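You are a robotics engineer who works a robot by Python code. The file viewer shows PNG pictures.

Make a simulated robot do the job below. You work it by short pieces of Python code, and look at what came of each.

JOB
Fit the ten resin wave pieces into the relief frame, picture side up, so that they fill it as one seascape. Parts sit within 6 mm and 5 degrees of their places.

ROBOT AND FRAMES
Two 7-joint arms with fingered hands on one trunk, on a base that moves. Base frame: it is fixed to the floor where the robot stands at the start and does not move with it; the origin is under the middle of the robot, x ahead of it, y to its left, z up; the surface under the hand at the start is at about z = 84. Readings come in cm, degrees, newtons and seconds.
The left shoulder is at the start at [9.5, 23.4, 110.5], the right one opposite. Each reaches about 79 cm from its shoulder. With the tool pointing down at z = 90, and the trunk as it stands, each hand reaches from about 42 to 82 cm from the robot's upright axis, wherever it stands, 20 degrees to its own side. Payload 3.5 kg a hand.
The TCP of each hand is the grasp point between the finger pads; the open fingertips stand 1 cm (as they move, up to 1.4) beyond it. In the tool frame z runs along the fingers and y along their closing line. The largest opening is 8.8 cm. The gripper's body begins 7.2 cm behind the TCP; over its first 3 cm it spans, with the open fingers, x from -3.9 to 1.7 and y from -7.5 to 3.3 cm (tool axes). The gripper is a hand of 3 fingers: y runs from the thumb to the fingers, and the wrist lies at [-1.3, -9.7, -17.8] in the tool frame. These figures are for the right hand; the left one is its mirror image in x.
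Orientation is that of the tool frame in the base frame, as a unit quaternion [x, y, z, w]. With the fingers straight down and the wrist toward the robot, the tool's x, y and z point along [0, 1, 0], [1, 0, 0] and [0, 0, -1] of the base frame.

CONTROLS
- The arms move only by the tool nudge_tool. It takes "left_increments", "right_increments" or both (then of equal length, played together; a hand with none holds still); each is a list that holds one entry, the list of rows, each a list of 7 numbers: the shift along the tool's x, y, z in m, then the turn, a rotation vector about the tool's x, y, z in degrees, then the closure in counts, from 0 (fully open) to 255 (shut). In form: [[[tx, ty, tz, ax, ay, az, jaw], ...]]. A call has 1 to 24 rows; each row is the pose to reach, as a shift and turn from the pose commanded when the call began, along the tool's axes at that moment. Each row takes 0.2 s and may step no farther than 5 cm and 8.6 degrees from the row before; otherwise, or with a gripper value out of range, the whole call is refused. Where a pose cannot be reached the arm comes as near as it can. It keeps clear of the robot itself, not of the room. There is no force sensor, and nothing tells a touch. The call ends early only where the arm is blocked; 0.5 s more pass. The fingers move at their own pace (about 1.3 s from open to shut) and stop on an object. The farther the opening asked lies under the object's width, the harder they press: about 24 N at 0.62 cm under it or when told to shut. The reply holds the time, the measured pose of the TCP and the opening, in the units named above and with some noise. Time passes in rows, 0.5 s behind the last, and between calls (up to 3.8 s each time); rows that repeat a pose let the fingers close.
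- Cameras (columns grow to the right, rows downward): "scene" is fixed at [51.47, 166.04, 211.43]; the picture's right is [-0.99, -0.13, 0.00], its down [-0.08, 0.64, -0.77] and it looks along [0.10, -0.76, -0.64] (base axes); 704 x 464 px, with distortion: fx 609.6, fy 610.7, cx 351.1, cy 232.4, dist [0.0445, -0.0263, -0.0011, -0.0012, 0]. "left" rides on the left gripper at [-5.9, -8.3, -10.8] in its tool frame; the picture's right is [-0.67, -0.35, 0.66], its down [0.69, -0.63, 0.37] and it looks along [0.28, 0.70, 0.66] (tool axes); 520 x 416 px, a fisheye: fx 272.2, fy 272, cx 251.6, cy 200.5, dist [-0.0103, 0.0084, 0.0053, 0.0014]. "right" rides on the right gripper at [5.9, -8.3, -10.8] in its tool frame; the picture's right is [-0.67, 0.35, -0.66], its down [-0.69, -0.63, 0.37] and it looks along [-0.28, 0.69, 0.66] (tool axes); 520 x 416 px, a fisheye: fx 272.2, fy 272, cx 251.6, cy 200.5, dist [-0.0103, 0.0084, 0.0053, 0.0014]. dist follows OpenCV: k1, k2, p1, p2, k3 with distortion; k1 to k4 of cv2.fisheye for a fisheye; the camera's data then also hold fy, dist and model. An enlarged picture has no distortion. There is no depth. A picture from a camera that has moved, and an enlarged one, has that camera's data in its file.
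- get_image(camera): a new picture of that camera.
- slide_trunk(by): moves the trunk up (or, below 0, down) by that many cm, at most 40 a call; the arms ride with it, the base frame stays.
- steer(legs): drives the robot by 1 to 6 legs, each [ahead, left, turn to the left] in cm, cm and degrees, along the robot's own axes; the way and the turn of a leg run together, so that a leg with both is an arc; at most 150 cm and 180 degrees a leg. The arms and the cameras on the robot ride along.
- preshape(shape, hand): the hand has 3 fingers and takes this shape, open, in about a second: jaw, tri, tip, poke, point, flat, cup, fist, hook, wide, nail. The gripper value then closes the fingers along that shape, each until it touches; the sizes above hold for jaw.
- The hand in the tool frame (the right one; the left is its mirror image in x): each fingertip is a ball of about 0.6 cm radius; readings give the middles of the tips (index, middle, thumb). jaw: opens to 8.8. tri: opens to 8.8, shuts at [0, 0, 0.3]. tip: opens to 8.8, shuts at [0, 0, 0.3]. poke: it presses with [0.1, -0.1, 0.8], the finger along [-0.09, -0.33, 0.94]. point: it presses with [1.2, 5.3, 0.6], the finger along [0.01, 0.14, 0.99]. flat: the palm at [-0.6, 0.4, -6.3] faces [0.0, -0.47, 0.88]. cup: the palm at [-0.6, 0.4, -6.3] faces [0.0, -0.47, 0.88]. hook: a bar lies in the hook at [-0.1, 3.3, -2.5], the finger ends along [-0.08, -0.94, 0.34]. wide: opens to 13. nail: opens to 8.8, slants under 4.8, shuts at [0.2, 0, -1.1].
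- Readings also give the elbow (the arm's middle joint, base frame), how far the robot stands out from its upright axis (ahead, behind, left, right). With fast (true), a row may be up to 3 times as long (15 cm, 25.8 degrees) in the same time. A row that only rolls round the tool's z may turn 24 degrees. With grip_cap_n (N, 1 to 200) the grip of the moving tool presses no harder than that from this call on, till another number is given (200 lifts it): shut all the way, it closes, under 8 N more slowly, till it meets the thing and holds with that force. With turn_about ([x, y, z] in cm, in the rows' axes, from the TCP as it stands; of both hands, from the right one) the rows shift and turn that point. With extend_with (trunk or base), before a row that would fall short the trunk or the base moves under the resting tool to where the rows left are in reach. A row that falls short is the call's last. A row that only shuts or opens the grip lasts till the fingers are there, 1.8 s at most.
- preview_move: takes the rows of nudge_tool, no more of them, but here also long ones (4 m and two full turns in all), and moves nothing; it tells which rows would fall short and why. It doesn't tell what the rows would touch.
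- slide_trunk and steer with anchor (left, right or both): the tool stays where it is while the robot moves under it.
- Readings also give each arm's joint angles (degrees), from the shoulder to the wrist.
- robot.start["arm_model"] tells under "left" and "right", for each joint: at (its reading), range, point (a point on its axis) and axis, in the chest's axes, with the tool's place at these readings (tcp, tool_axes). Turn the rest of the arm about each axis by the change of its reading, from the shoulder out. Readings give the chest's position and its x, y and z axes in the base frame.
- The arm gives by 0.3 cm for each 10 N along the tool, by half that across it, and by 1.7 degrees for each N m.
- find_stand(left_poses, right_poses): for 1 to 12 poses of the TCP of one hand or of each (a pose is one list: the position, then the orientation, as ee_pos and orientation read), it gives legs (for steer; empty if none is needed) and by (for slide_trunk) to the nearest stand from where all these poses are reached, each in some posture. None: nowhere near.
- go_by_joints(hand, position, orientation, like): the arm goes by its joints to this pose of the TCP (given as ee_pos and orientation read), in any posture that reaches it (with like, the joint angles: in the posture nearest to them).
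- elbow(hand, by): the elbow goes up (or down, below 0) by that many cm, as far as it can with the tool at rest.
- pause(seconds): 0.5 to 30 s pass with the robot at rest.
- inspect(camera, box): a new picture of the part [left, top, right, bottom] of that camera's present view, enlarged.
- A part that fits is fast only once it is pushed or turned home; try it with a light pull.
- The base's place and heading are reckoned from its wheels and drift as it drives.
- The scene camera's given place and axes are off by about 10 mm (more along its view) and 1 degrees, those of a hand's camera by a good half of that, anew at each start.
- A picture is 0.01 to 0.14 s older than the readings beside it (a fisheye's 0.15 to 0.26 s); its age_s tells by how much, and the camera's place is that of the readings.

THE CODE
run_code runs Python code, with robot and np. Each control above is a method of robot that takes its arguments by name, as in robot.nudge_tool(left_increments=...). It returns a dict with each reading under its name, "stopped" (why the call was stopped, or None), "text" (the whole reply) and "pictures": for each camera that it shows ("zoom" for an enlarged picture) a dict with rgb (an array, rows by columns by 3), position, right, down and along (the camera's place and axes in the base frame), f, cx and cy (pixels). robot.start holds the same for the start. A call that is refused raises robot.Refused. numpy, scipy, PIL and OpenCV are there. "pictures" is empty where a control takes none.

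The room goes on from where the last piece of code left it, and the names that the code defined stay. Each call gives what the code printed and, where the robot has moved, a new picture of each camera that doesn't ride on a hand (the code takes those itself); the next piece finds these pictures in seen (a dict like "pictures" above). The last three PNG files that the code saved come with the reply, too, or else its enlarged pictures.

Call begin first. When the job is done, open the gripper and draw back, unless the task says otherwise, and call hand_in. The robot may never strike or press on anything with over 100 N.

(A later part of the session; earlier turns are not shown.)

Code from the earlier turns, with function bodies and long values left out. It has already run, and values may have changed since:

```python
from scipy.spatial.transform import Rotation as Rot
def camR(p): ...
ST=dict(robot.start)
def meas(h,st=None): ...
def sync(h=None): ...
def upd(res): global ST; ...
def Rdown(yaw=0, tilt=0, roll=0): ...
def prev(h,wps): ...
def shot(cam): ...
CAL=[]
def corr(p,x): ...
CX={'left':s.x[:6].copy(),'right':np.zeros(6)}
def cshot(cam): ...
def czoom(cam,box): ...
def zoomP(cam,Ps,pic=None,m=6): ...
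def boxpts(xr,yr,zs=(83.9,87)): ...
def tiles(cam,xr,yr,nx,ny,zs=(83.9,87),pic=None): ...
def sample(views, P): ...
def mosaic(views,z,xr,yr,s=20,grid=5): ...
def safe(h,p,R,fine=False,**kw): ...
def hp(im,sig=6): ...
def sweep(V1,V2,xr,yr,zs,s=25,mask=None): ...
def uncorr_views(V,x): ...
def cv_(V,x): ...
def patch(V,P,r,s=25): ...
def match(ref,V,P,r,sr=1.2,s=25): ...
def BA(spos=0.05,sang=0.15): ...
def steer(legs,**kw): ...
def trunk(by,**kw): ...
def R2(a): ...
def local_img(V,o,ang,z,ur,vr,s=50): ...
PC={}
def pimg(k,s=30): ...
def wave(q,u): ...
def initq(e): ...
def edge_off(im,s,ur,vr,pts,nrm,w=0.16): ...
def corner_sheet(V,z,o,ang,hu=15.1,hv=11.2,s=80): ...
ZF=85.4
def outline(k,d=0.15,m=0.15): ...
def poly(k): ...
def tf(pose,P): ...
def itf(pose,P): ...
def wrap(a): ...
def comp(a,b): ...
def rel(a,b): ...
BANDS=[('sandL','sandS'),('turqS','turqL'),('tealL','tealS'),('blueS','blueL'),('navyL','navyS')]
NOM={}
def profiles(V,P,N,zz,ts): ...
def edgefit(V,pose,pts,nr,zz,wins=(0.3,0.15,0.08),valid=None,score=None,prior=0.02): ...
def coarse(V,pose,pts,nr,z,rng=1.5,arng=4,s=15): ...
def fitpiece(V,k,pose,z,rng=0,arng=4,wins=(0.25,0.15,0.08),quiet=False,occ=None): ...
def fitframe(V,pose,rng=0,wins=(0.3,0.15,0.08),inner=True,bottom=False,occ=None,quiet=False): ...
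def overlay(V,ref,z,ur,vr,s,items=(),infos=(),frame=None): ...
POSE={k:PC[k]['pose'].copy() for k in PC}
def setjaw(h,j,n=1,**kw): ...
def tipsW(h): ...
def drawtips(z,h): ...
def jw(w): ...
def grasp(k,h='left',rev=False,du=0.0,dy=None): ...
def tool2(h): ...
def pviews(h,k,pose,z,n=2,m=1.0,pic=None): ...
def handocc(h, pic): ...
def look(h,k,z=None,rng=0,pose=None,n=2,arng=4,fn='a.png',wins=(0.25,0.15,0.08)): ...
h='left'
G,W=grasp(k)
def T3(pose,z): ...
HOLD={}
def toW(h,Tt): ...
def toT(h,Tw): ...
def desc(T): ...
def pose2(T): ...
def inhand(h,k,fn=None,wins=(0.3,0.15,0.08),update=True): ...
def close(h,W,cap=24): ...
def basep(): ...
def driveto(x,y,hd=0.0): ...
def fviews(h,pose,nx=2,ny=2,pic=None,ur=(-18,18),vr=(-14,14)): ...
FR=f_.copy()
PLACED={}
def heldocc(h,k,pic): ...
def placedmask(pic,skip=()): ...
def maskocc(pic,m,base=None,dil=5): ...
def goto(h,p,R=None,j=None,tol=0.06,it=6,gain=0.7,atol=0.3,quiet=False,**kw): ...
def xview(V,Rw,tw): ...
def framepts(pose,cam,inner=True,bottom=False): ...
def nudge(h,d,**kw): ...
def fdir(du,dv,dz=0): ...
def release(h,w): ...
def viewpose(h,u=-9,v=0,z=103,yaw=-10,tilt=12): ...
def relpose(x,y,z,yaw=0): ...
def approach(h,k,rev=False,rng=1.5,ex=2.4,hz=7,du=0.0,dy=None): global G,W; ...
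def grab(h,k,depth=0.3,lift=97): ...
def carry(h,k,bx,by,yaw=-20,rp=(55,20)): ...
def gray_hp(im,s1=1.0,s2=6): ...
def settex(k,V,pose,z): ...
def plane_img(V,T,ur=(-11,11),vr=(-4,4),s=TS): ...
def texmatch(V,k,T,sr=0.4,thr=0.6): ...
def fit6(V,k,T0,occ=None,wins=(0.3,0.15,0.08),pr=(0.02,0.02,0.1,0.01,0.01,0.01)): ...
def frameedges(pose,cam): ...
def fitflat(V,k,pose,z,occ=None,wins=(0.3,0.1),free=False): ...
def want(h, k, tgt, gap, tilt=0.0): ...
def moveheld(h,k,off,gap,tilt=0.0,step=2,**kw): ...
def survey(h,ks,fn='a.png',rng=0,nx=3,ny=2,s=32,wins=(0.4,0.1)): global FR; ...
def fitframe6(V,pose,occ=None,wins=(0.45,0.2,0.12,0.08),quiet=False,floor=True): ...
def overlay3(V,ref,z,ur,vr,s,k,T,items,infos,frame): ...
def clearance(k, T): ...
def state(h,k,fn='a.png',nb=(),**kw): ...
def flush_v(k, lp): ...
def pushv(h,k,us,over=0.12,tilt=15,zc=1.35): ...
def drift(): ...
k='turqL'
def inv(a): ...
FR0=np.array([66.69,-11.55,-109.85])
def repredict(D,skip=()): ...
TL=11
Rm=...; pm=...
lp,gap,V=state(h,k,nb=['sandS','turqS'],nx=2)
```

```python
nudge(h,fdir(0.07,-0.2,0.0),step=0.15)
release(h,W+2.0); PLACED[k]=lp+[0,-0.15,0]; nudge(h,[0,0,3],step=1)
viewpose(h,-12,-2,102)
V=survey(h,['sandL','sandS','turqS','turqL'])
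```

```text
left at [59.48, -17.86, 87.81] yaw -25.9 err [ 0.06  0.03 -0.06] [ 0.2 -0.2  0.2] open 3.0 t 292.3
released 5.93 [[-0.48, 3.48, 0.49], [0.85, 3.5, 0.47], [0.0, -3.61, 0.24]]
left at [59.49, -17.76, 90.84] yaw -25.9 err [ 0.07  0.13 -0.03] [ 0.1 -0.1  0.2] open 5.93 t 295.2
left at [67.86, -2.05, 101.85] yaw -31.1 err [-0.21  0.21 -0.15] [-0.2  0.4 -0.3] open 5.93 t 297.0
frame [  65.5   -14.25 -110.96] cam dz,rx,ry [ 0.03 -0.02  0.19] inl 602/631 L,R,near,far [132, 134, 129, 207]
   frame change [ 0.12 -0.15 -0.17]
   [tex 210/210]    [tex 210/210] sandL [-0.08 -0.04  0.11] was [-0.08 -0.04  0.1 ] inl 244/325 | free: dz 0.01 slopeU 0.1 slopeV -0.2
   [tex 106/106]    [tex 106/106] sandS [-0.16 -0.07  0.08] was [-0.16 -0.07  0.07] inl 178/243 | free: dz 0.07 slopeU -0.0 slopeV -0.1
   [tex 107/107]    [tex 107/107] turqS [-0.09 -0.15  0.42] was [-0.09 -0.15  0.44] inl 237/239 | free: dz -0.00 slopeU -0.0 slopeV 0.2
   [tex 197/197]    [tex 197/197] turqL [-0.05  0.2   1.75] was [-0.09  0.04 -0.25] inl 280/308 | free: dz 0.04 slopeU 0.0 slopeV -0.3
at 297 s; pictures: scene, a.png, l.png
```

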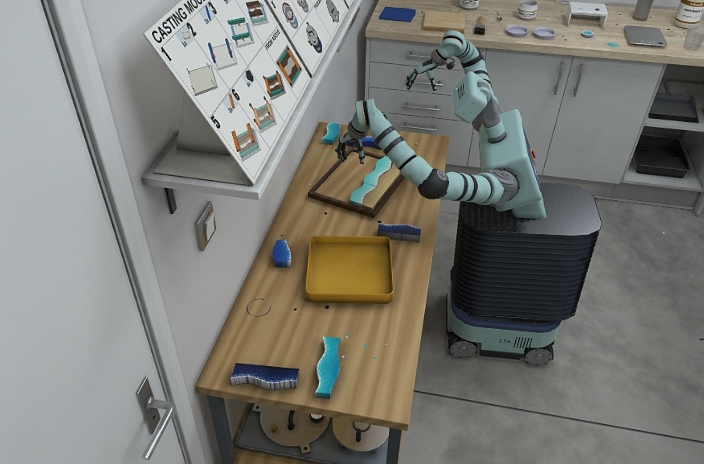

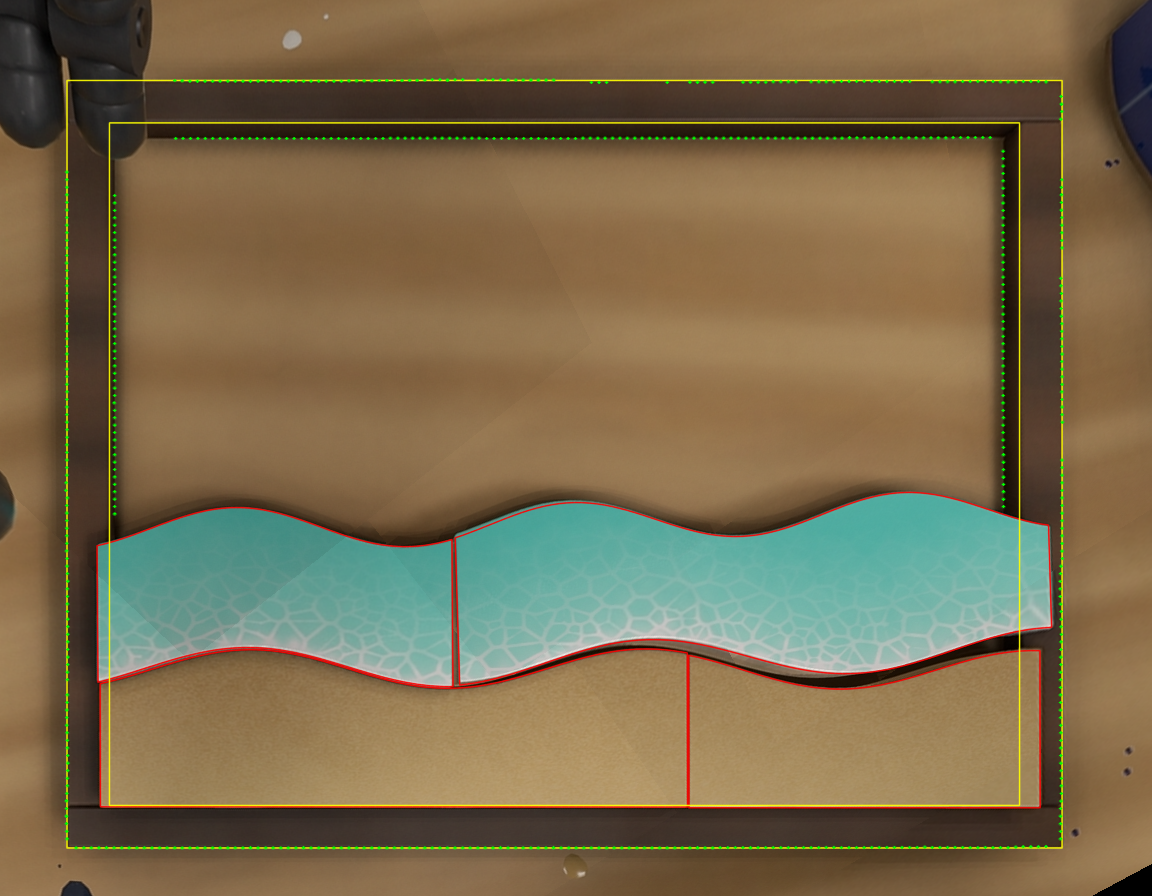

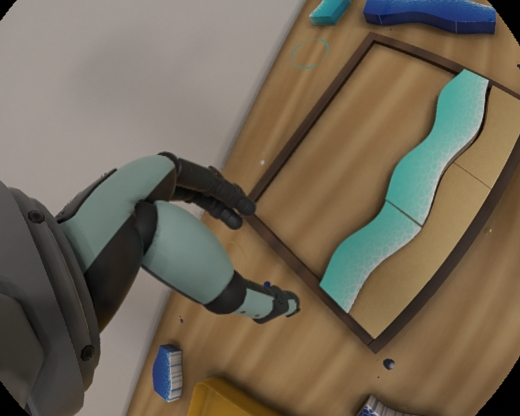

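```python
pushv(h,'turqL',[4.5,-0.5])
viewpose(h,-12,-2,102)
V=survey(h,['sandL','sandS','turqS','turqL'],wins=(0.6,0.2,0.1))
```

```text
push turqL 4.5 tip vs aim [-0.03  0.13] tips bottom [86.28 86.2  88.97]
push turqL -0.5 tip vs aim [-0.11  0.33] tips bottom [86.4  86.24 89.16]
left at [67.86, -2.15, 101.91] yaw -31.3 err [-0.07  0.18 -0.09] [-0.2 -0.1 -0.3] open 8.22 t 320.0
frame [  65.67  -14.3  -110.92] cam dz,rx,ry [-0.04 -0.02 -0.01] inl 610/646 L,R,near,far [148, 130, 129, 203]
   frame change [-0.01  0.17  0.05]
   [tex 206/209]    [tex 190/209] sandL [-0.11 -0.05  0.15] was [-0.08 -0.04  0.11] inl 262/335 | free: dz -0.02 slopeU 0.5 slopeV 1.0
   [tex 105/105]    [tex 105/105] sandS [-0.15 -0.07  0.14] was [-0.16 -0.07  0.08] inl 158/216 | free: dz 0.02 slopeU -0.0 slopeV -0.0
   [tex 102/102]    [tex 98/101] turqS [-0.09 -0.16  0.34] was [-0.09 -0.15  0.42] inl 220/239 | free: dz -0.02 slopeU 0.9 slopeV 0.1
   [tex 195/195]    [tex 194/194] turqL [-0.05 -0.16  0.41] was [-0.05  0.2   1.75] inl 258/309 | free: dz -0.02 slopeU 0.1 slopeV -0.2
at 321 s; pictures: scene, a.png, l.png
```

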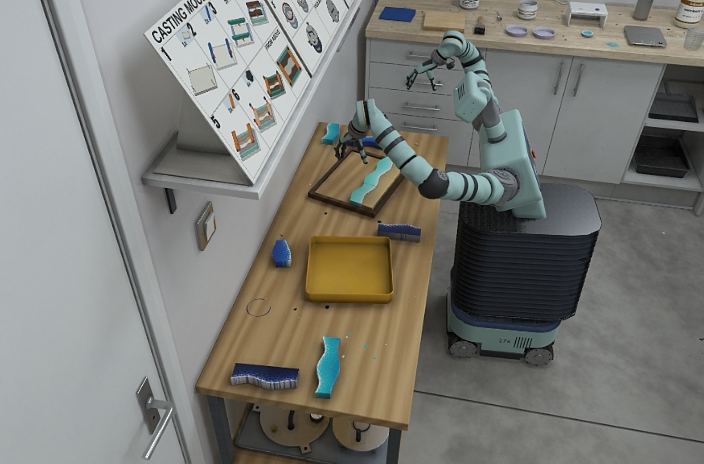

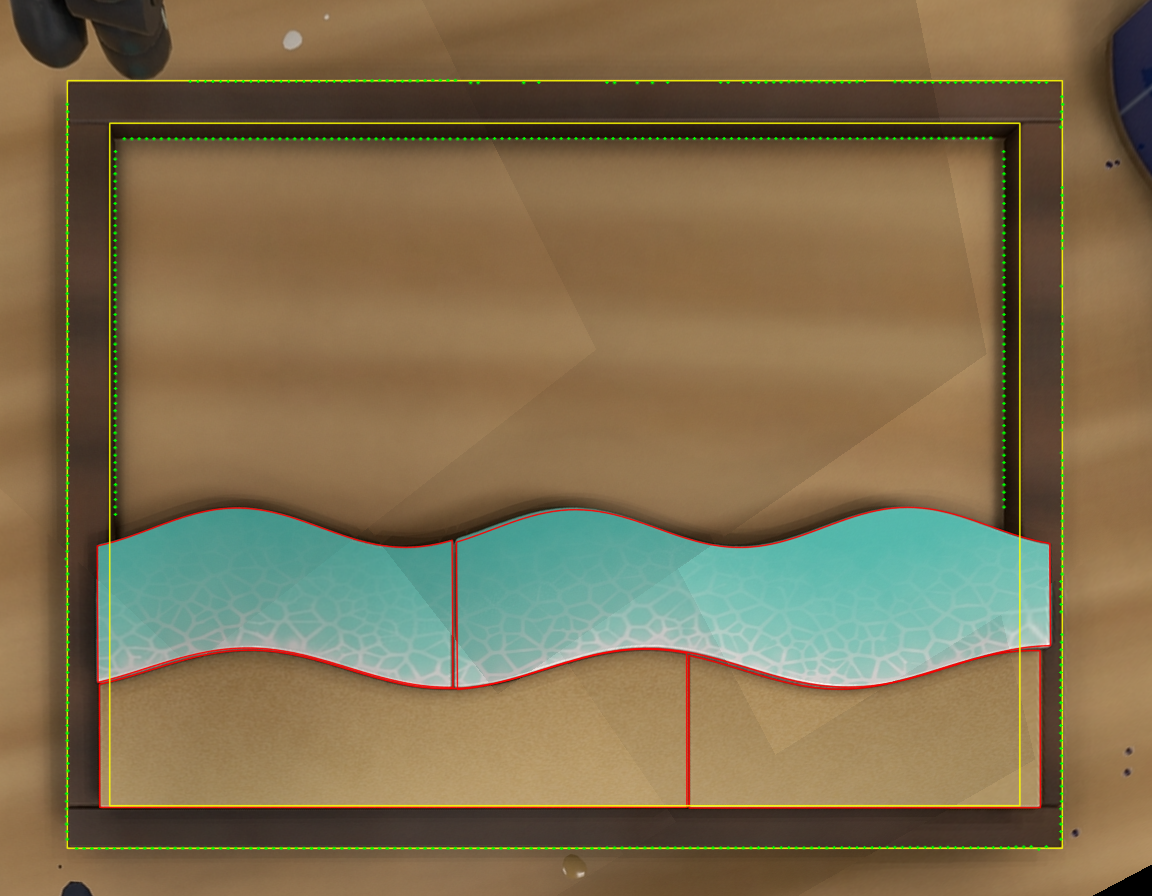

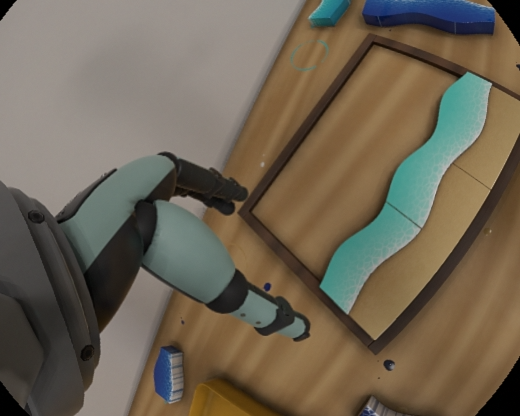

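```python
_zoomP=zoomP
def zoomP(cam,Ps,pic=None,m=6):
    pic=pic or cshot(cam); z=_zoomP(cam,Ps,pic,m)
    if z is not None:
        for kk in('position','right','down','along'): z[kk]=pic[kk]
    return z
repredict(comp(FR,inv(FR0)))
safe(h,*relpose(55,20,99,-10)); driveto(4,38); trunk(4,anchor='both')
k='tealL'; ok=approach(h,k,rev=True,rng=2.0)
for xy in [(60,60),(64,62),(56,62),(66,66)]:
    out=[]
    for yw in (-130,-120,-110,-100,60,70,80,90,100):
        tx=prev(h,[([xy[0],xy[1],91],Rdown(yw/2)),([xy[0],xy[1],90],Rdown(yw)),([xy[0],xy[1],86],Rdown(yw))]); out.append((yw,'every row' in tx))
    print(xy,[a for a,b in out if b])
```

```text
left at [58.65, -6.4, 99.22] yaw -11.0 err [-0.27  0.01  0.22] [ 0.1 -0.2 -0.1] open 8.22 t 324.6
steer None [3.46, 38.08, -0.2] t 328.3
trunk None [12.1, 38.11, 98.09] [0.9296, -0.007, -0.3686] [58.8, 58.07, 99.18] [46.86, 10.19, 102.03]
grasp [ -0.07   0.04 268.43] W 5.39 world [66.7 67.6 -2.4]
left at [66.55, 67.35, 93.42] yaw -2.2 err [-0.2  -0.2   0.12] [-0.1  0.1  0.2] open 7.94 t 331.5
tealL [67.15 67.33 89.06] inl 198/212/316 sd [0.01 0.01 0.12]
   change [-0.29 -0.36 -0.15]
(60, 60) [-110, -100, 60, 70, 80, 90]
(64, 62) [-110, -100, 60, 70, 80, 90, 100]
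(56, 62) [-110, -100, 60, 70, 80]
(66, 66) [-100, 60, 70, 80, 90, 100]
at 332 s; pictures: scene, a.png, l.png
```

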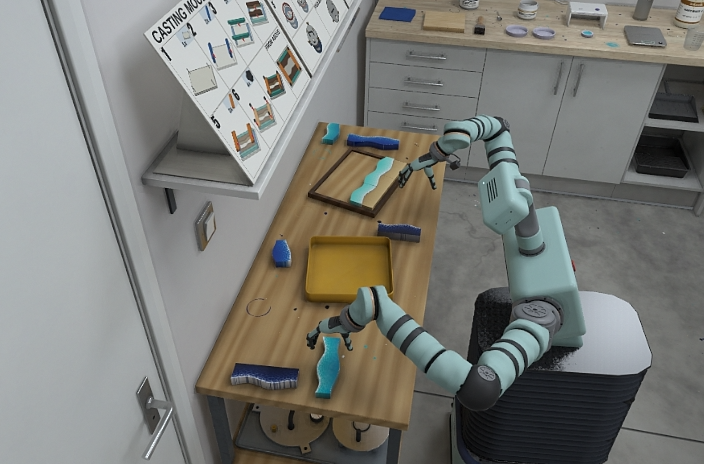

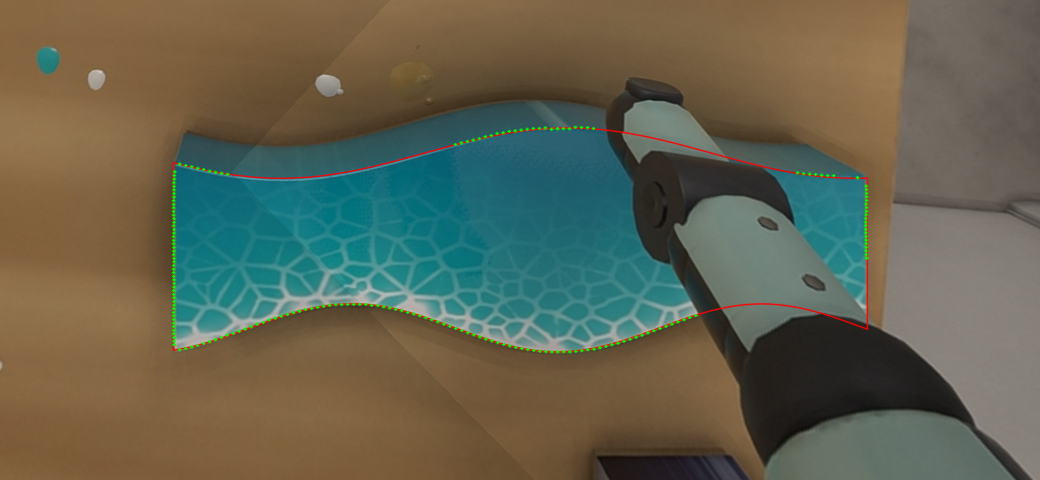

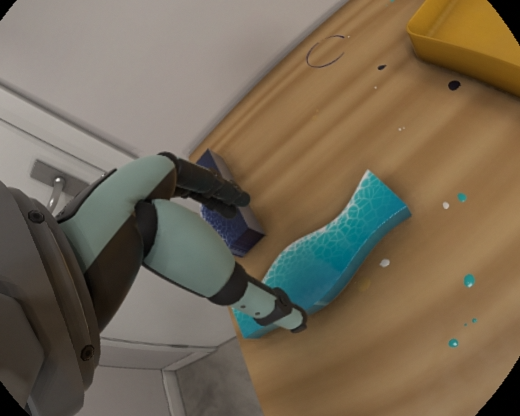

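```python
def setdown(h,k,xy,yaw,z0=91):
    if not safe(h,[xy[0],xy[1],z0],Rdown(yaw),step=2,astep=6): return False
    upd(robot.pause(seconds=0.5)); T,V=inhand(h,k,wins=(0.45,0.2,0.08)); top=PC[k]['z']
    Tw=T3(pose2(T),top+0.05); pt,Rt=HOLD[h]; R=Tw[1]@Rt.T; p=Tw[0]-R@pt
    goto(h,p+[0,0,1.0],R,it=0,step=1.5); nudge(h,p-meas(h)[0],step=0.35)
    T,V=inhand(h,k,wins=(0.45,0.2,0.08))
    if T[0][2]>top+0.15: nudge(h,[0,0,top-T[0][2]],step=0.3)
    release(h,W+1.8); POSE[k]=pose2(T); nudge(h,[0,0,7],step=2); return True
ok=grab(h,k,depth=0.5,lift=91); print(ok)
if ok and setdown(h,k,(62,62),86):
    safe(h,[62,62,94],Rdown(0)); approach(h,k,rng=0.8)
```

```text
left at [67.15, 67.26, 87.95] yaw -2.6 err [0.04 0.   0.05] [ 0.2  0.2 -0.1] [0.5, 0.06] open 7.94 t 333.2
tealL [67.24 67.59 89.03] inl 171/192/316 sd [0.01 0.01 0.11]
   change [ 0.25 -0.09 -0.03]
left at [67.11, 67.7, 85.67] yaw -2.3 err [-0.09  0.19 -0.13] [-0.2 -0.2  0.3] [0.13, 0.14, 0.16, 0.17] open 7.94 t 337.0
closed 4.3 W 5.39 [[-0.49, 2.92, 0.33], [0.89, 3.07, 0.27], [0.07, -2.97, 0.16]] [67.12, 67.71, 85.67]
tealL [66.98 67.61 88.67] inl 138/157/316 sd [0.01 0.01 0.13]
   change [ 0.01  0.26 -0.36]
   [tex 104/104] inhand tealL xy [67.05 67.58] z 86.17 ang 88.62  slopeU 0.0 slopeV 0.0 inl 157/200 slip [-0.02 -0.07 -0.13] [ 0.  -0.  -0.1]
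left at [67.13, 67.35, 87.19] yaw -2.3 err [ 0.02 -0.35 -0.08] [-0.2  0.  -0. ] open 4.3 t 341.6
   [tex 103/103] inhand tealL xy [67.07 67.53] z 87.87 ang 88.53  slopeU 0.2 slopeV 0.2 inl 152/200 slip [ 0.27 -0.09  0.05] [ 0.2 -0.3 -0.1]
grip depth [0.99 0.92 0.85] open 4.3
left at [67.29, 67.49, 91.35] yaw -2.3 err [ 0.18 -0.21  0.35] [0. 0. 0.] open 4.31 t 342.9
True
left at [62.0, 62.02, 90.79] yaw 85.8 err [ 0.    0.02 -0.21] [ 0.   0.5 -0.2] open 4.21 t 346.4
   [tex 105/105] inhand tealL xy [61.82 61.92] z 91.13 ang 176.42  slopeU 0.6 slopeV 0.1 inl 172/192 slip [ 0.01  0.06 -0.35] [-0.2  0.3 -0. ]
left at [62.2, 62.19, 86.98] yaw 85.6 err [ 0.2   0.17 -0.04] [ 0.2 -0.2  0. ] [] open 4.21 t 347.8
left at [61.91, 61.95, 85.91] yaw 85.8 err [ 0.1   0.1  -0.16] [ 0.2 -0.2  0.1] open 4.21 t 348.7
   [tex 105/105] inhand tealL xy [61.62 61.82] z 86.47 ang 176.46  slopeU -0.2 slopeV -0.1 inl 194/197 slip [0.11 0.03 0.24] [ 0.1  0.  -0.1]
left at [61.91, 61.93, 85.92] yaw 85.8 err [0.1  0.08 0.02] [ 0.2 -0.2  0.1] open 4.21 t 349.0
released 7.39 [[-0.51, 4.27, 0.39], [0.93, 4.26, 0.22], [-0.04, -4.3, 0.35]]
left at [61.66, 61.94, 92.84] yaw 85.8 err [-0.15  0.09 -0.06] [ 0.2 -0.2  0.1] open 7.39 t 352.4
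left at [62.12, 61.88, 94.0] yaw -0.2 err [ 0.12 -0.12  0.  ] [ 0.  -0.3 -0.2] open 7.39 t 355.3
grasp [ 0.1   0.03 88.43] W 5.44 world [ 61.5  61.8 -95.1]
left at [61.58, 61.96, 93.19] yaw -95.0 err [ 0.07  0.16 -0.11] [-0.2  0.4  0.1] open 7.94 t 358.5
tealL [ 61.55  61.77 176.76] inl 226/237/316 sd [0.01 0.01 0.13]
   change [0.07 0.05 0.3 ]
at 359 s; pictures: scene, b.png, a.png, l.png
```

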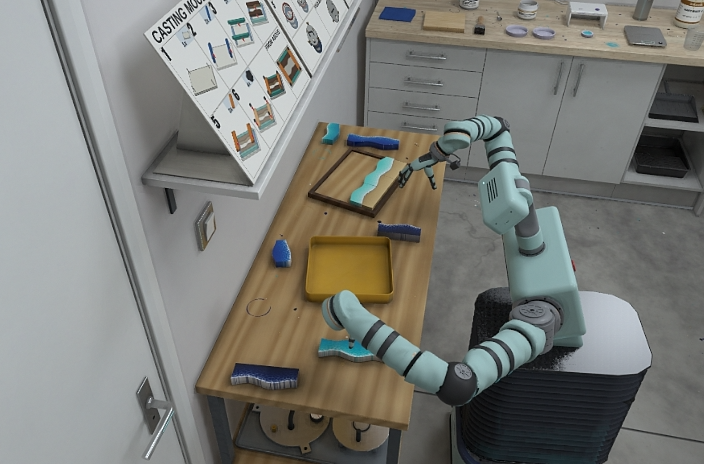

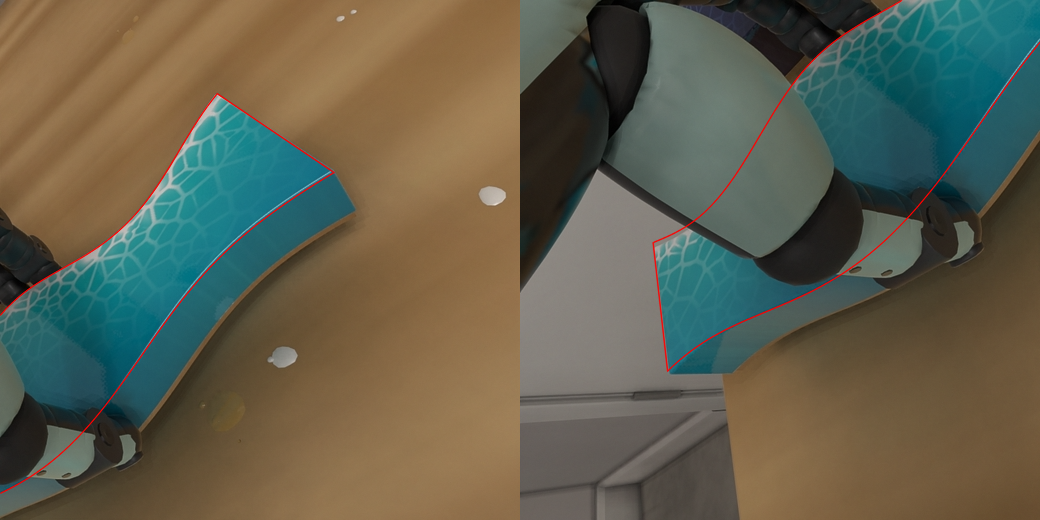

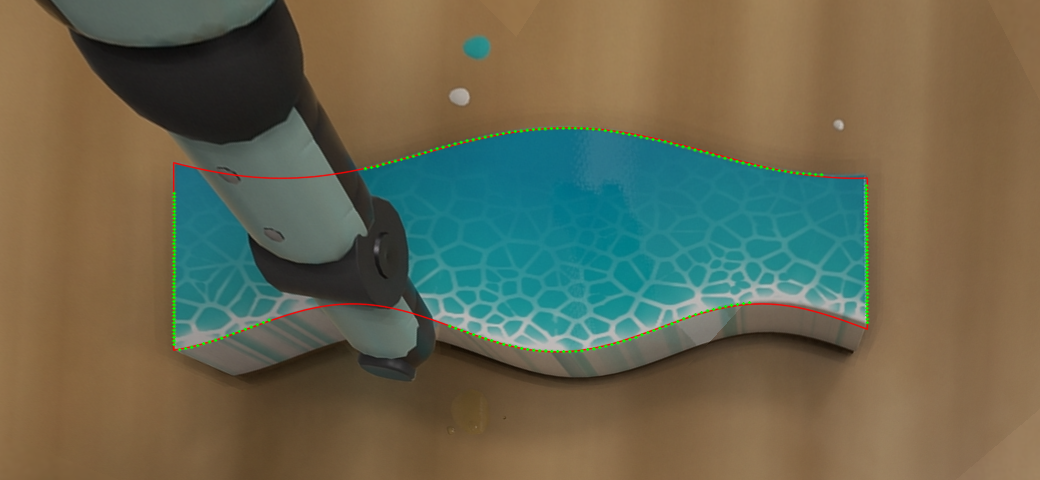

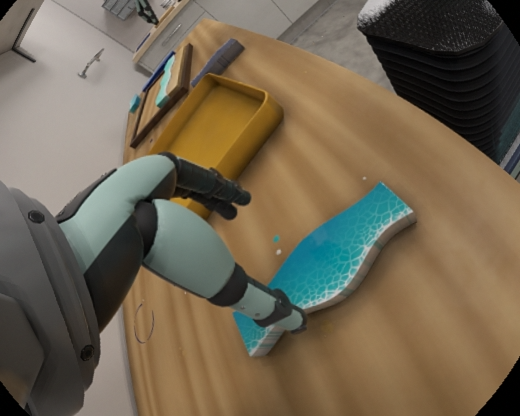

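```python
mt=np.mean([meas('left',v['st'])[1].T@(v['pic']['position']-meas('left',v['st'])[0]) for v in CAL],0)
mR=Rot.from_matrix([camR(v['pic'])@meas('left',v['st'])[1] for v in CAL]).mean().as_matrix(); print(mt,mR)
MOUNT={'left':(mt,mR)}
def cshot(cam):
    p=dict(shot(cam))
    if cam in MOUNT:
        pm,Rm=meas(cam); t,R=MOUNT[cam]; q=pm+Rm@t
        if np.linalg.norm(q-p['position'])<0.6: p['position']=q; p['right'],p['down'],p['along']=R@Rm.T
        else: print('stale reading',q-p['position'])
    return corr(p,CX[cam])
ok=grab(h,k,depth=0.3); print(ok)
if ok:
    carry(h,k,4,-25)
    p,R=want(h,k,NOM[k]+[0.5,1.0,0],6.5); safe(h,p,R,step=2.5)
    lp,gap,V=state(h,k,rng=2.0,nb=['turqS','turqL'])
```

```text
[ -5.934  -8.329 -10.678] [[-0.67  -0.349  0.656]
 [ 0.686 -0.629  0.365]
 [ 0.285  0.694  0.661]]
left at [61.4, 61.9, 87.87] yaw -94.5 err [-0.04  0.15 -0.03] [0.2 0.1 0.3] [0.25, 0.16] open 7.94 t 360.9
tealL [ 61.39  62.06 176.92] inl 183/198/316 sd [0.01 0.01 0.1 ]
   change [ 0.17 -0.28  0.16]
left at [61.28, 62.01, 85.97] yaw -94.6 err [-0.   -0.03 -0.03] [-0.2 -0.2  0.1] [0.2, 0.09, 0.17, 0.1] open 7.94 t 364.3
closed 4.4 W 5.44 [[-0.61, 3.19, 0.35], [0.9, 3.15, 0.28], [0.05, -3.06, 0.21]] [61.3, 62.01, 85.96]
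tealL [ 61.52  61.99 175.71] inl 193/202/316 sd [0.01 0.01 0.1 ]
   change [-0.13  0.07 -1.22]
   [tex 109/111] inhand tealL xy [61.52 61.92] z 86.29 ang 175.57  slopeU -0.0 slopeV 0.2 inl 113/154 slip [-0.    0.07 -0.01] [ 0.2  0.  -0.1]
left at [61.35, 61.93, 87.66] yaw -94.6 err [ 0.07 -0.08  0.09] [0. 0. 0.] open 4.36 t 368.8
   [tex 111/111] inhand tealL xy [61.54 61.86] z 87.98 ang 176.64  slopeU 1.3 slopeV 0.1 inl 114/160 slip [ 0.04  0.05 -0.03] [ 0.1 -1.3  0.9]
grip depth [0.68 0.57 0.63] open 4.36
left at [61.51, 62.29, 96.92] yaw -94.5 err [ 0.23  0.28 -0.08] [-0.   0.   0.1] open 4.36 t 370.8
True
left at [58.39, 57.62, 97.39] yaw -20.5 err [-0.13 -0.25  0.39] [ 0.2 -0.  -0.3] open 4.39 t 373.9
steer None [4.21, -25.09, 0.2] t 377.8
   [tex 105/105] inhand tealL xy [58.91 -5.15] z 97.49 ang -109.41  slopeU 2.0 slopeV -0.5 inl 129/171 slip [-0.01  0.01 -0.02] [-0.3 -0.6 -0.4]
left at [68.7, -9.49, 94.08] yaw -21.8 err [ 0.18 -0.05  0.08] [ 0.2  0.4 -0.1] open 4.38 t 379.7
frame [  65.43  -15.14 -111.45] cam dz,rx,ry [ 0.06 -0.   -0.12] inl 363/372 L,R,near,far [51, 104, 80, 128]
   frame change [ 0.87  0.08 -0.53]
   [tex 101/102] inhand tealL xy [68.86 -9.38] z 94.44 ang -111.02  slopeU 0.3 slopeV -0.1 inl 129/175 slip [0.   0.02 0.08] [ 0.2 -0.4 -0. ]
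   [tex 92/92] nb turqS [-0.04 -0.16  0.47] was [-0.09 -0.16  0.34] inl 232/233
   [tex 179/179] nb turqL [-0.05 -0.15  0.42] was [-0.05 -0.16  0.41] inl 234/264
== tealL bottom off nominal [-0.36  1.08  0.43] gap 6.59..6.70 u -15.29..2.08 v -1.73..3.90 tips z [93.1  93.23 93.15] depth [0.74 0.61 0.7 ]
   clear {'turqS': [1.25, 1.49], 'turqL': [1.25, 1.62]}
at 380 s; pictures: scene, b.png, a.png, l.png
```

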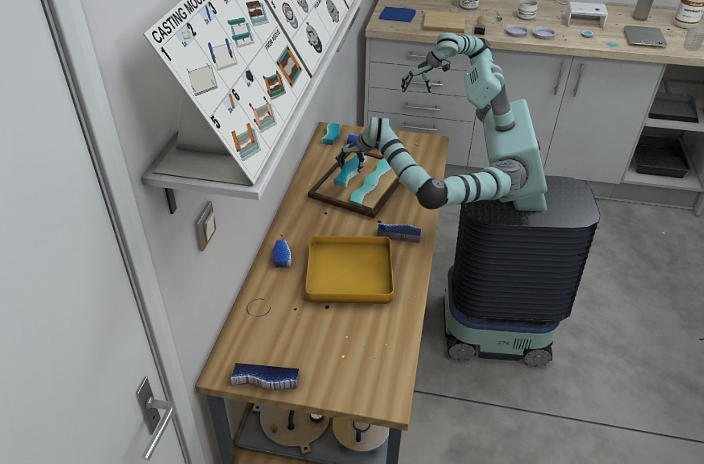

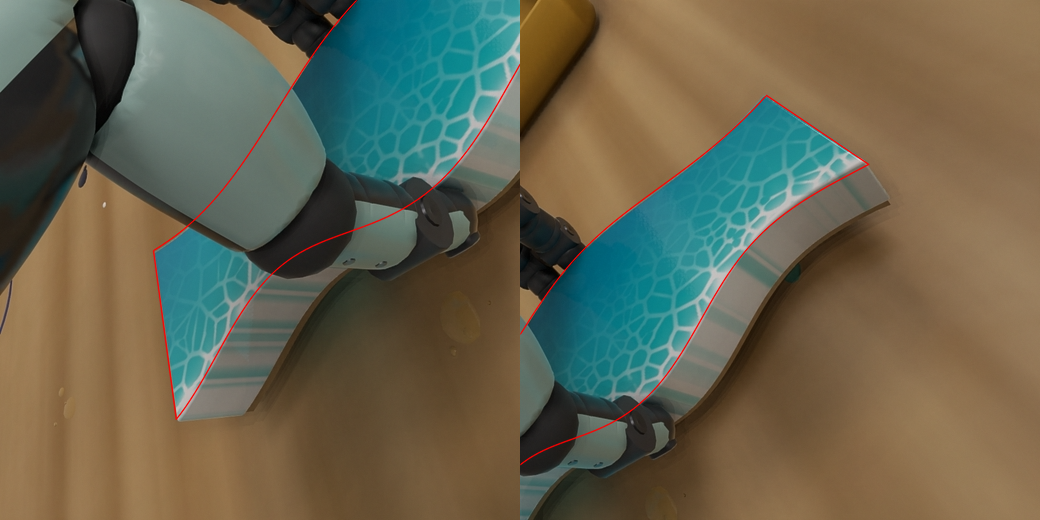

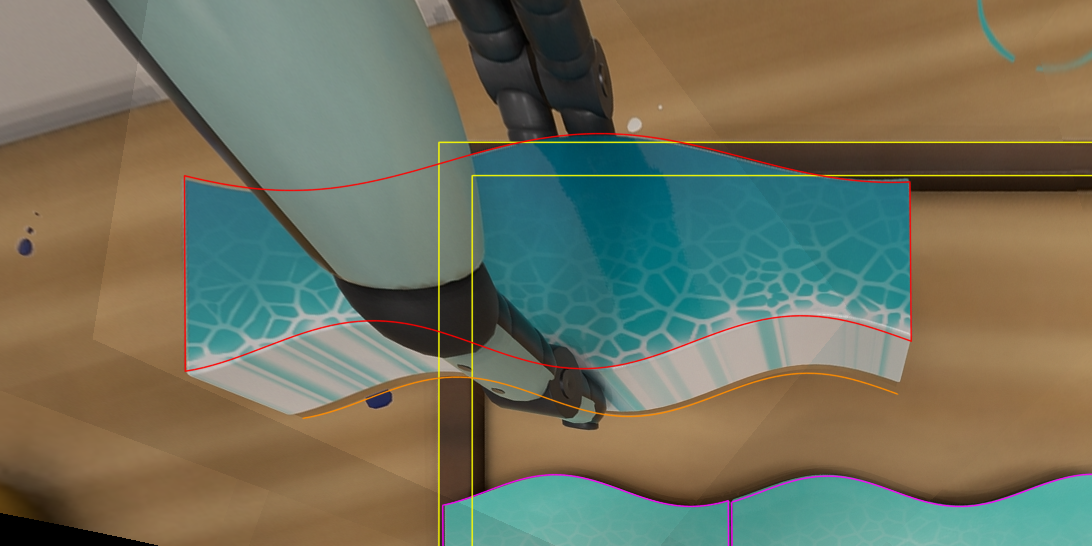

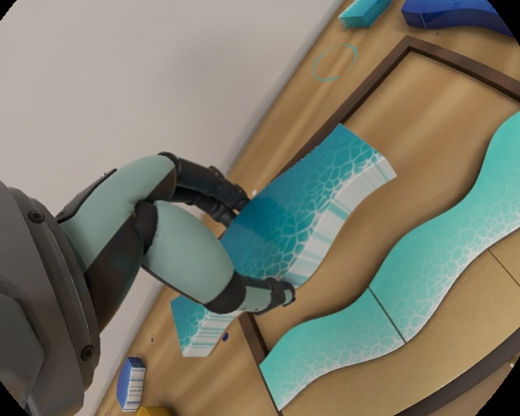

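```python
def needtilt(h,k,gap=0.1,m=0.12):
    bi=[i for i,b in enumerate(BANDS) if k in b][0]; zn=ZF+PC[BANDS[bi-1][0]]['th']; th=np.array(ST[h+'_fingertips'])[2]
    for t in np.arange(0,16,0.5):
        p,R=want(h,k,NOM[k],gap,t)
        if (p+R@th)[2]-0.6>zn+m: return t
    return 16
TL=needtilt(h,k); print('tilt',TL)
moveheld(h,k,[0.45,0.5,0],2.0,tilt=TL,it=0)
lp,gap,V=state(h,k,nb=[],fn=None,nx=2)
moveheld(h,k,[0.3,0.3,0],0.3,tilt=TL,it=0,step=0.5)
lp,gap,V=state(h,k,nb=[],fn=None,nx=2)
if gap<0.6 and lp[0]-PC[k]['L']>-14.95:
    moveheld(h,k,[-0.07,-0.15,0.3],0.12,tilt=TL,it=0,step=0.15,astep=1)
    lp,gap,V=state(h,k,nb=['turqS'],nx=2)
```

```text
tilt 11.0
left at [68.21, -10.37, 90.0] yaw -22.3 err [-0.02 -0.17  0.06] [ 0.  -0.2 -0.1] [] open 4.38 t 381.2
frame [  65.46  -15.21 -111.48] cam dz,rx,ry [-0.02 -0.23 -0.15] inl 364/375 L,R,near,far [11, 104, 86, 163]
   frame change [ 0.05  0.05 -0.03]
   [tex 96/96] inhand tealL xy [ 68.42 -10.3 ] z 90.28 ang -111.54  slopeU 0.1 slopeV -10.6 inl 142/172 slip [ 0.04  0.03 -0.08] [ 0.2 -0.2 -0. ]
== tealL bottom off nominal [ 0.6   0.52 -0.06] gap 2.00..3.04 u -14.32..3.03 v -2.22..3.28 tips z [88.45 88.59 89.65] depth [0.67 0.53 0.61]
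   clear {'turqS': [0.54, 1.09], 'turqL': [0.72, 0.99]}
left at [68.28, -9.85, 88.25] yaw -22.3 err [ 0.15  0.16 -0.08] [ 0.1 -0.3 -0.1] [] open 4.38 t 382.9
frame [  65.5   -15.04 -111.52] cam dz,rx,ry [ 0.02 -0.02 -0.04] inl 348/354 L,R,near,far [4, 102, 81, 161]
   frame change [-0.17 -0.02 -0.03]
   [tex 96/96] inhand tealL xy [68.32 -9.62] z 88.62 ang -111.58  slopeU -0.3 slopeV -11.0 inl 151/183 slip [-0.03 -0.05  0.03] [-0.3  0.1  0. ]
== tealL bottom off nominal [ 0.15  0.18 -0.07] gap 0.32..1.43 u -14.76..2.58 v -2.55..2.95 tips z [86.74 86.89 87.95] depth [0.69 0.55 0.66]
   clear {'turqS': [0.37, 0.59], 'turqL': [0.49, 0.57]}
left at [67.78, -9.63, 88.12] yaw -21.7 err [-0.14 -0.25  0.01] [-0.3 -0.   0.3] [] open 4.38 t 384.3
frame [  65.43  -15.16 -111.39] cam dz,rx,ry [-0.01  0.   -0.17] inl 364/367 L,R,near,far [7, 105, 81, 171]
   frame change [ 0.14 -0.02  0.12]
   [tex 97/97] inhand tealL xy [67.99 -9.54] z 88.41 ang -110.95  slopeU 0.2 slopeV -10.7 inl 144/174 slip [-0.01  0.03 -0.01] [0.2 0.1 0. ]
   [tex 96/97] nb turqS [-0.03 -0.16  0.48] was [-0.09 -0.16  0.34] inl 115/139
== tealL bottom off nominal [ 0.09 -0.11  0.44] gap 0.13..1.18 u -14.84..2.53 v -2.87..2.67 tips z [86.56 86.7  87.76] depth [0.69 0.55 0.64]
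   clear {'turqS': [0.03, 0.27], 'turqL': [0.26, 0.31]}
at 385 s; pictures: scene, a.png, l.png
```

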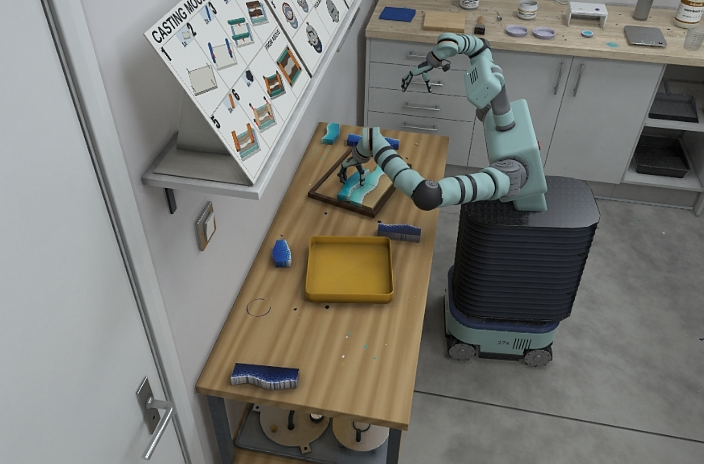

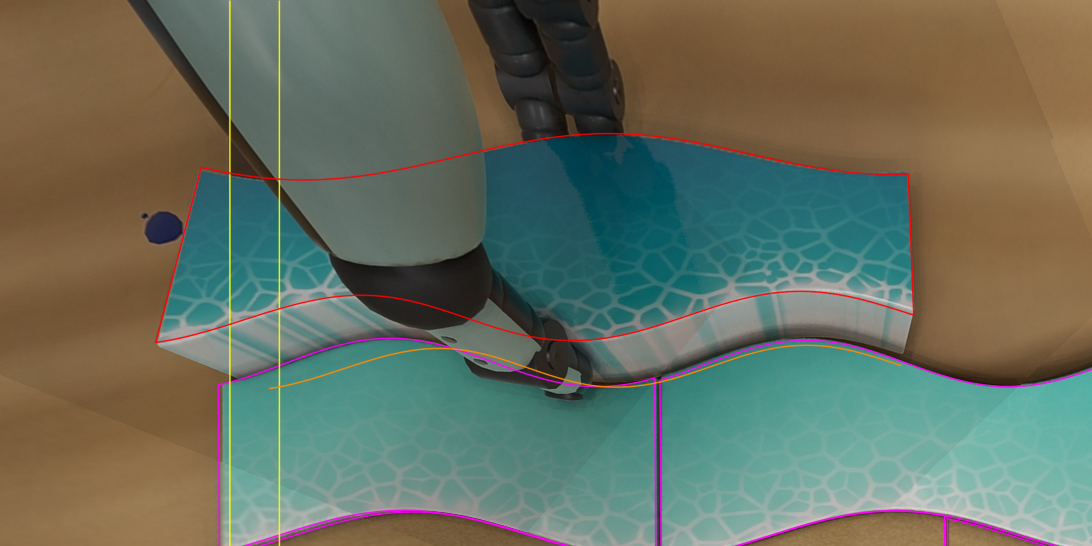

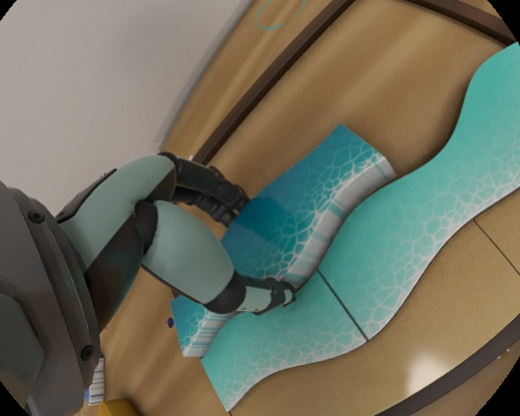

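```python
nudge(h,fdir(-0.12,0.0,-0.03),step=0.15)
release(h,W+1.9); PLACED[k]=lp+[-0.1,0.1,0]; nudge(h,[0,0,3],step=1)
viewpose(h,-12,-2,102)
V=survey(h,['turqS','turqL','tealL'],wins=(0.6,0.2,0.1))
```

```text
left at [67.8, -9.53, 88.02] yaw -21.7 err [-0.16 -0.26 -0.06] [-0.3 -0.   0.3] open 4.38 t 385.3
released 7.49 [[-0.46, 4.18, 0.39], [0.88, 4.26, 0.4], [0.05, -4.28, 0.35]]
left at [67.94, -9.28, 90.91] yaw -21.7 err [-0.02 -0.01 -0.17] [-0.2  0.4  0.3] open 7.49 t 388.3
left at [67.97, -3.41, 101.98] yaw -31.5 err [ 0.03 -0.16 -0.02] [-0.2 -0.2 -0.1] open 7.49 t 389.6
frame [  65.48  -15.16 -111.32] cam dz,rx,ry [-0.03 -0.08  0.05] inl 594/622 L,R,near,far [127, 131, 128, 208]
   frame change [-0.02  0.05  0.07]
   [tex 92/92]    [tex 92/92] turqS [-0.08 -0.15  0.54] was [-0.09 -0.16  0.34] inl 191/218 | free: dz 0.04 slopeU 0.4 slopeV -2.0
   [tex 195/195]    [tex 194/194] turqL [-0.07 -0.15  0.39] was [-0.05 -0.16  0.41] inl 290/325 | free: dz 0.05 slopeU -0.1 slopeV -0.2
   [tex 172/172]    [tex 172/172] tealL [-0.    0.05  0.94] was [-0.01 -0.01  0.44] inl 174/309 | free: dz 0.04 slopeU -0.1 slopeV -0.2
at 390 s; pictures: scene, a.png, l.png
```

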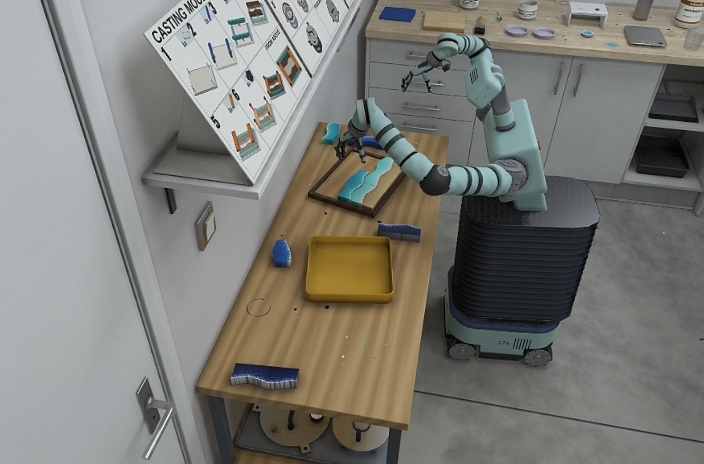

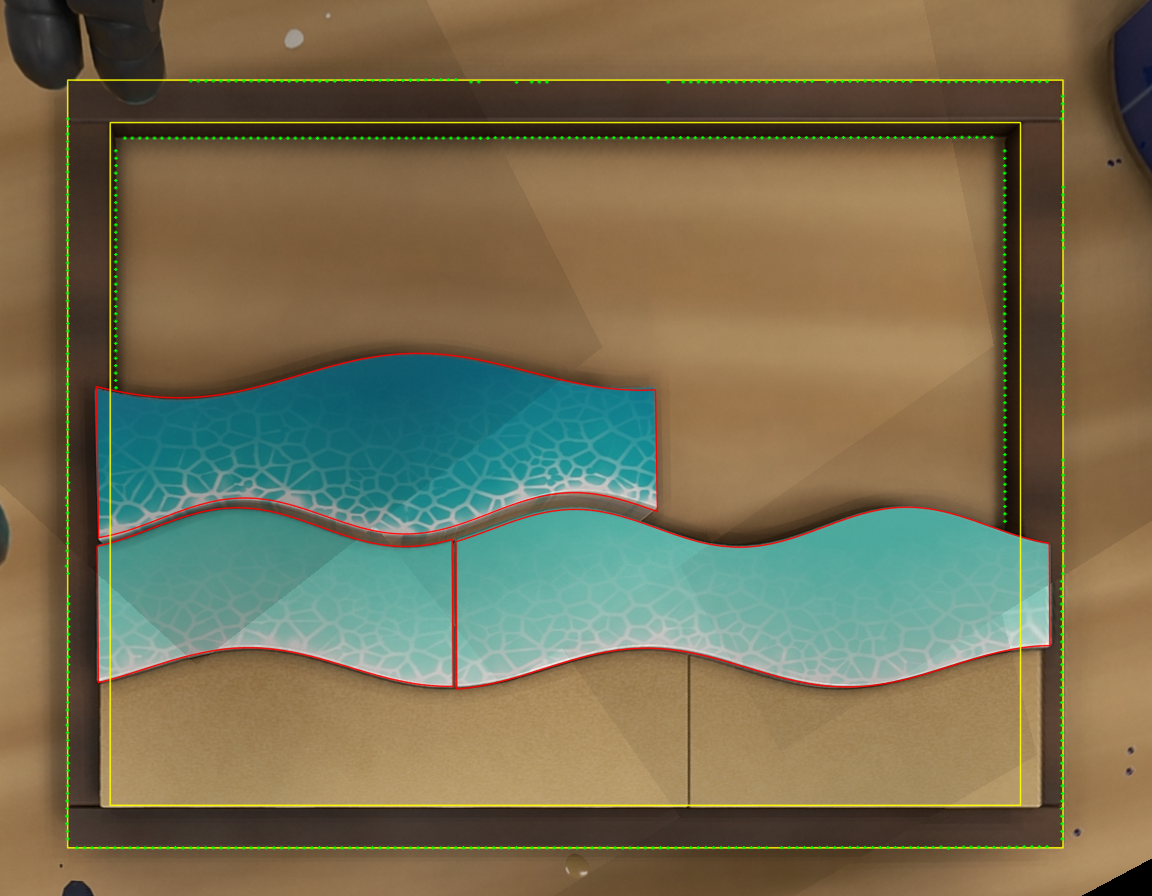

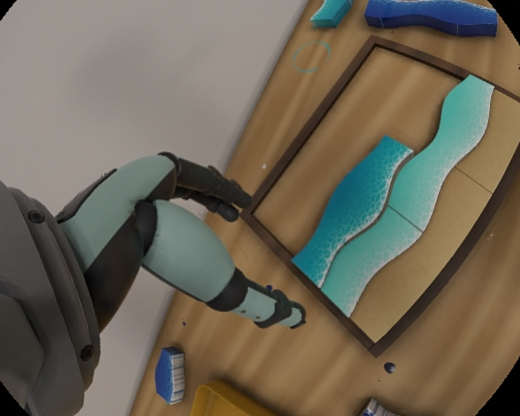

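```python
def pushv(h,k,us,over=0.12,tilt=15,zc=1.35,du=0.0):
    lp=PLACED[k]; tg=np.array([lp[0]+du,lp[1]+flush_v(k,lp+[du,0,0]),0]); setjaw(h,0); setjaw(h,0,2)
    for u in us:
        q=PC[k]['q'][1]; sl=np.degrees(np.arctan((wave(q,u+0.7)-wave(q,u-0.7))/1.4)); n=R2(sl)@np.array([0,1.])
        R=Rdown(FR[2]+90+sl,tilt); tip=np.array(ST[h+'_fingertips'])[:2].mean(0); e=np.array([u,wave(q,u)])
        now=tf(lp,e+n*0.6); end=tf(tg,e+n*0.6)-[0,over]; start=np.array([end[0]-2.5*du,max(now[1],end[1])+0.7])
        P=lambda a,z:np.r_[tf(FR,a),z]-R@tip
        sync(h); tx=prev(h,[(P(start,ZF+5),R),(P(start,ZF+zc),R),(P(end,ZF+zc),R)])
        if 'every row' not in tx: print(tx.split('\n')[0]); return
        goto(h,P(start,ZF+4.5),R,it=1,quiet=True); goto(h,P(start,ZF+zc),R,it=1,step=1.0,quiet=True)
        d=P(end,ZF+zc)-0.5*(meas(h)[0]+P(start,ZF+zc)); nudge(h,d,step=0.25,quiet=True)
        tw=itf(FR,tipsW(h)[:2,:2].mean(0)); print('push',k,u,'tip vs aim',(tw-end).round(2),'tips bottom',(tipsW(h)[:,2]-0.6).round(2))
        nudge(h,fdir(0,0.7,0.2),step=0.5,quiet=True); nudge(h,[0,0,3.5],step=2,quiet=True)
pushv(h,'tealL',[3.2],du=-0.1,over=0.15)
viewpose(h,-12,-2,102)
V=survey(h,['turqS','turqL','tealL'],wins=(0.6,0.2,0.1),fn='b.png')
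repredict(comp(FR,inv(FR0))); print(POSE['tealS'],POSE['blueL'],ST['robot x, y, heading'])
```

```text
push tealL 3.2 tip vs aim [0.02 0.04] tips bottom [86.4  86.22 88.96]
left at [68.26, -2.9, 101.82] yaw -31.9 err [ 0.28  0.35 -0.18] [ 0.1  0.5 -0.5] open 8.2 t 403.6
frame [  65.22  -15.18 -111.47] cam dz,rx,ry [ 0.12 -0.08  0.24] inl 595/635 L,R,near,far [129, 133, 129, 204]
   frame change [ 0.12 -0.24 -0.15]
   [tex 101/101]    [tex 101/101] turqS [-0.09 -0.15  0.45] was [-0.08 -0.15  0.54] inl 159/165 | free: dz 0.13 slopeU 1.2 slopeV 0.9
   [tex 192/192]    [tex 192/192] turqL [-0.09 -0.15  0.38] was [-0.07 -0.15  0.39] inl 297/306 | free: dz 0.03 slopeU 0.0 slopeV -0.3
   [tex 173/173]    [tex 173/173] tealL [-0.06 -0.17 -0.47] was [-0.    0.05  0.94] inl 173/308 | free: dz 0.03 slopeU 0.0 slopeV -0.1
[ 79.171 -45.434  84.212] [ 62.556 -40.655  -4.008] [4.21, -25.08, 0.2]
at 405 s; pictures: scene, b.png, l.png
```

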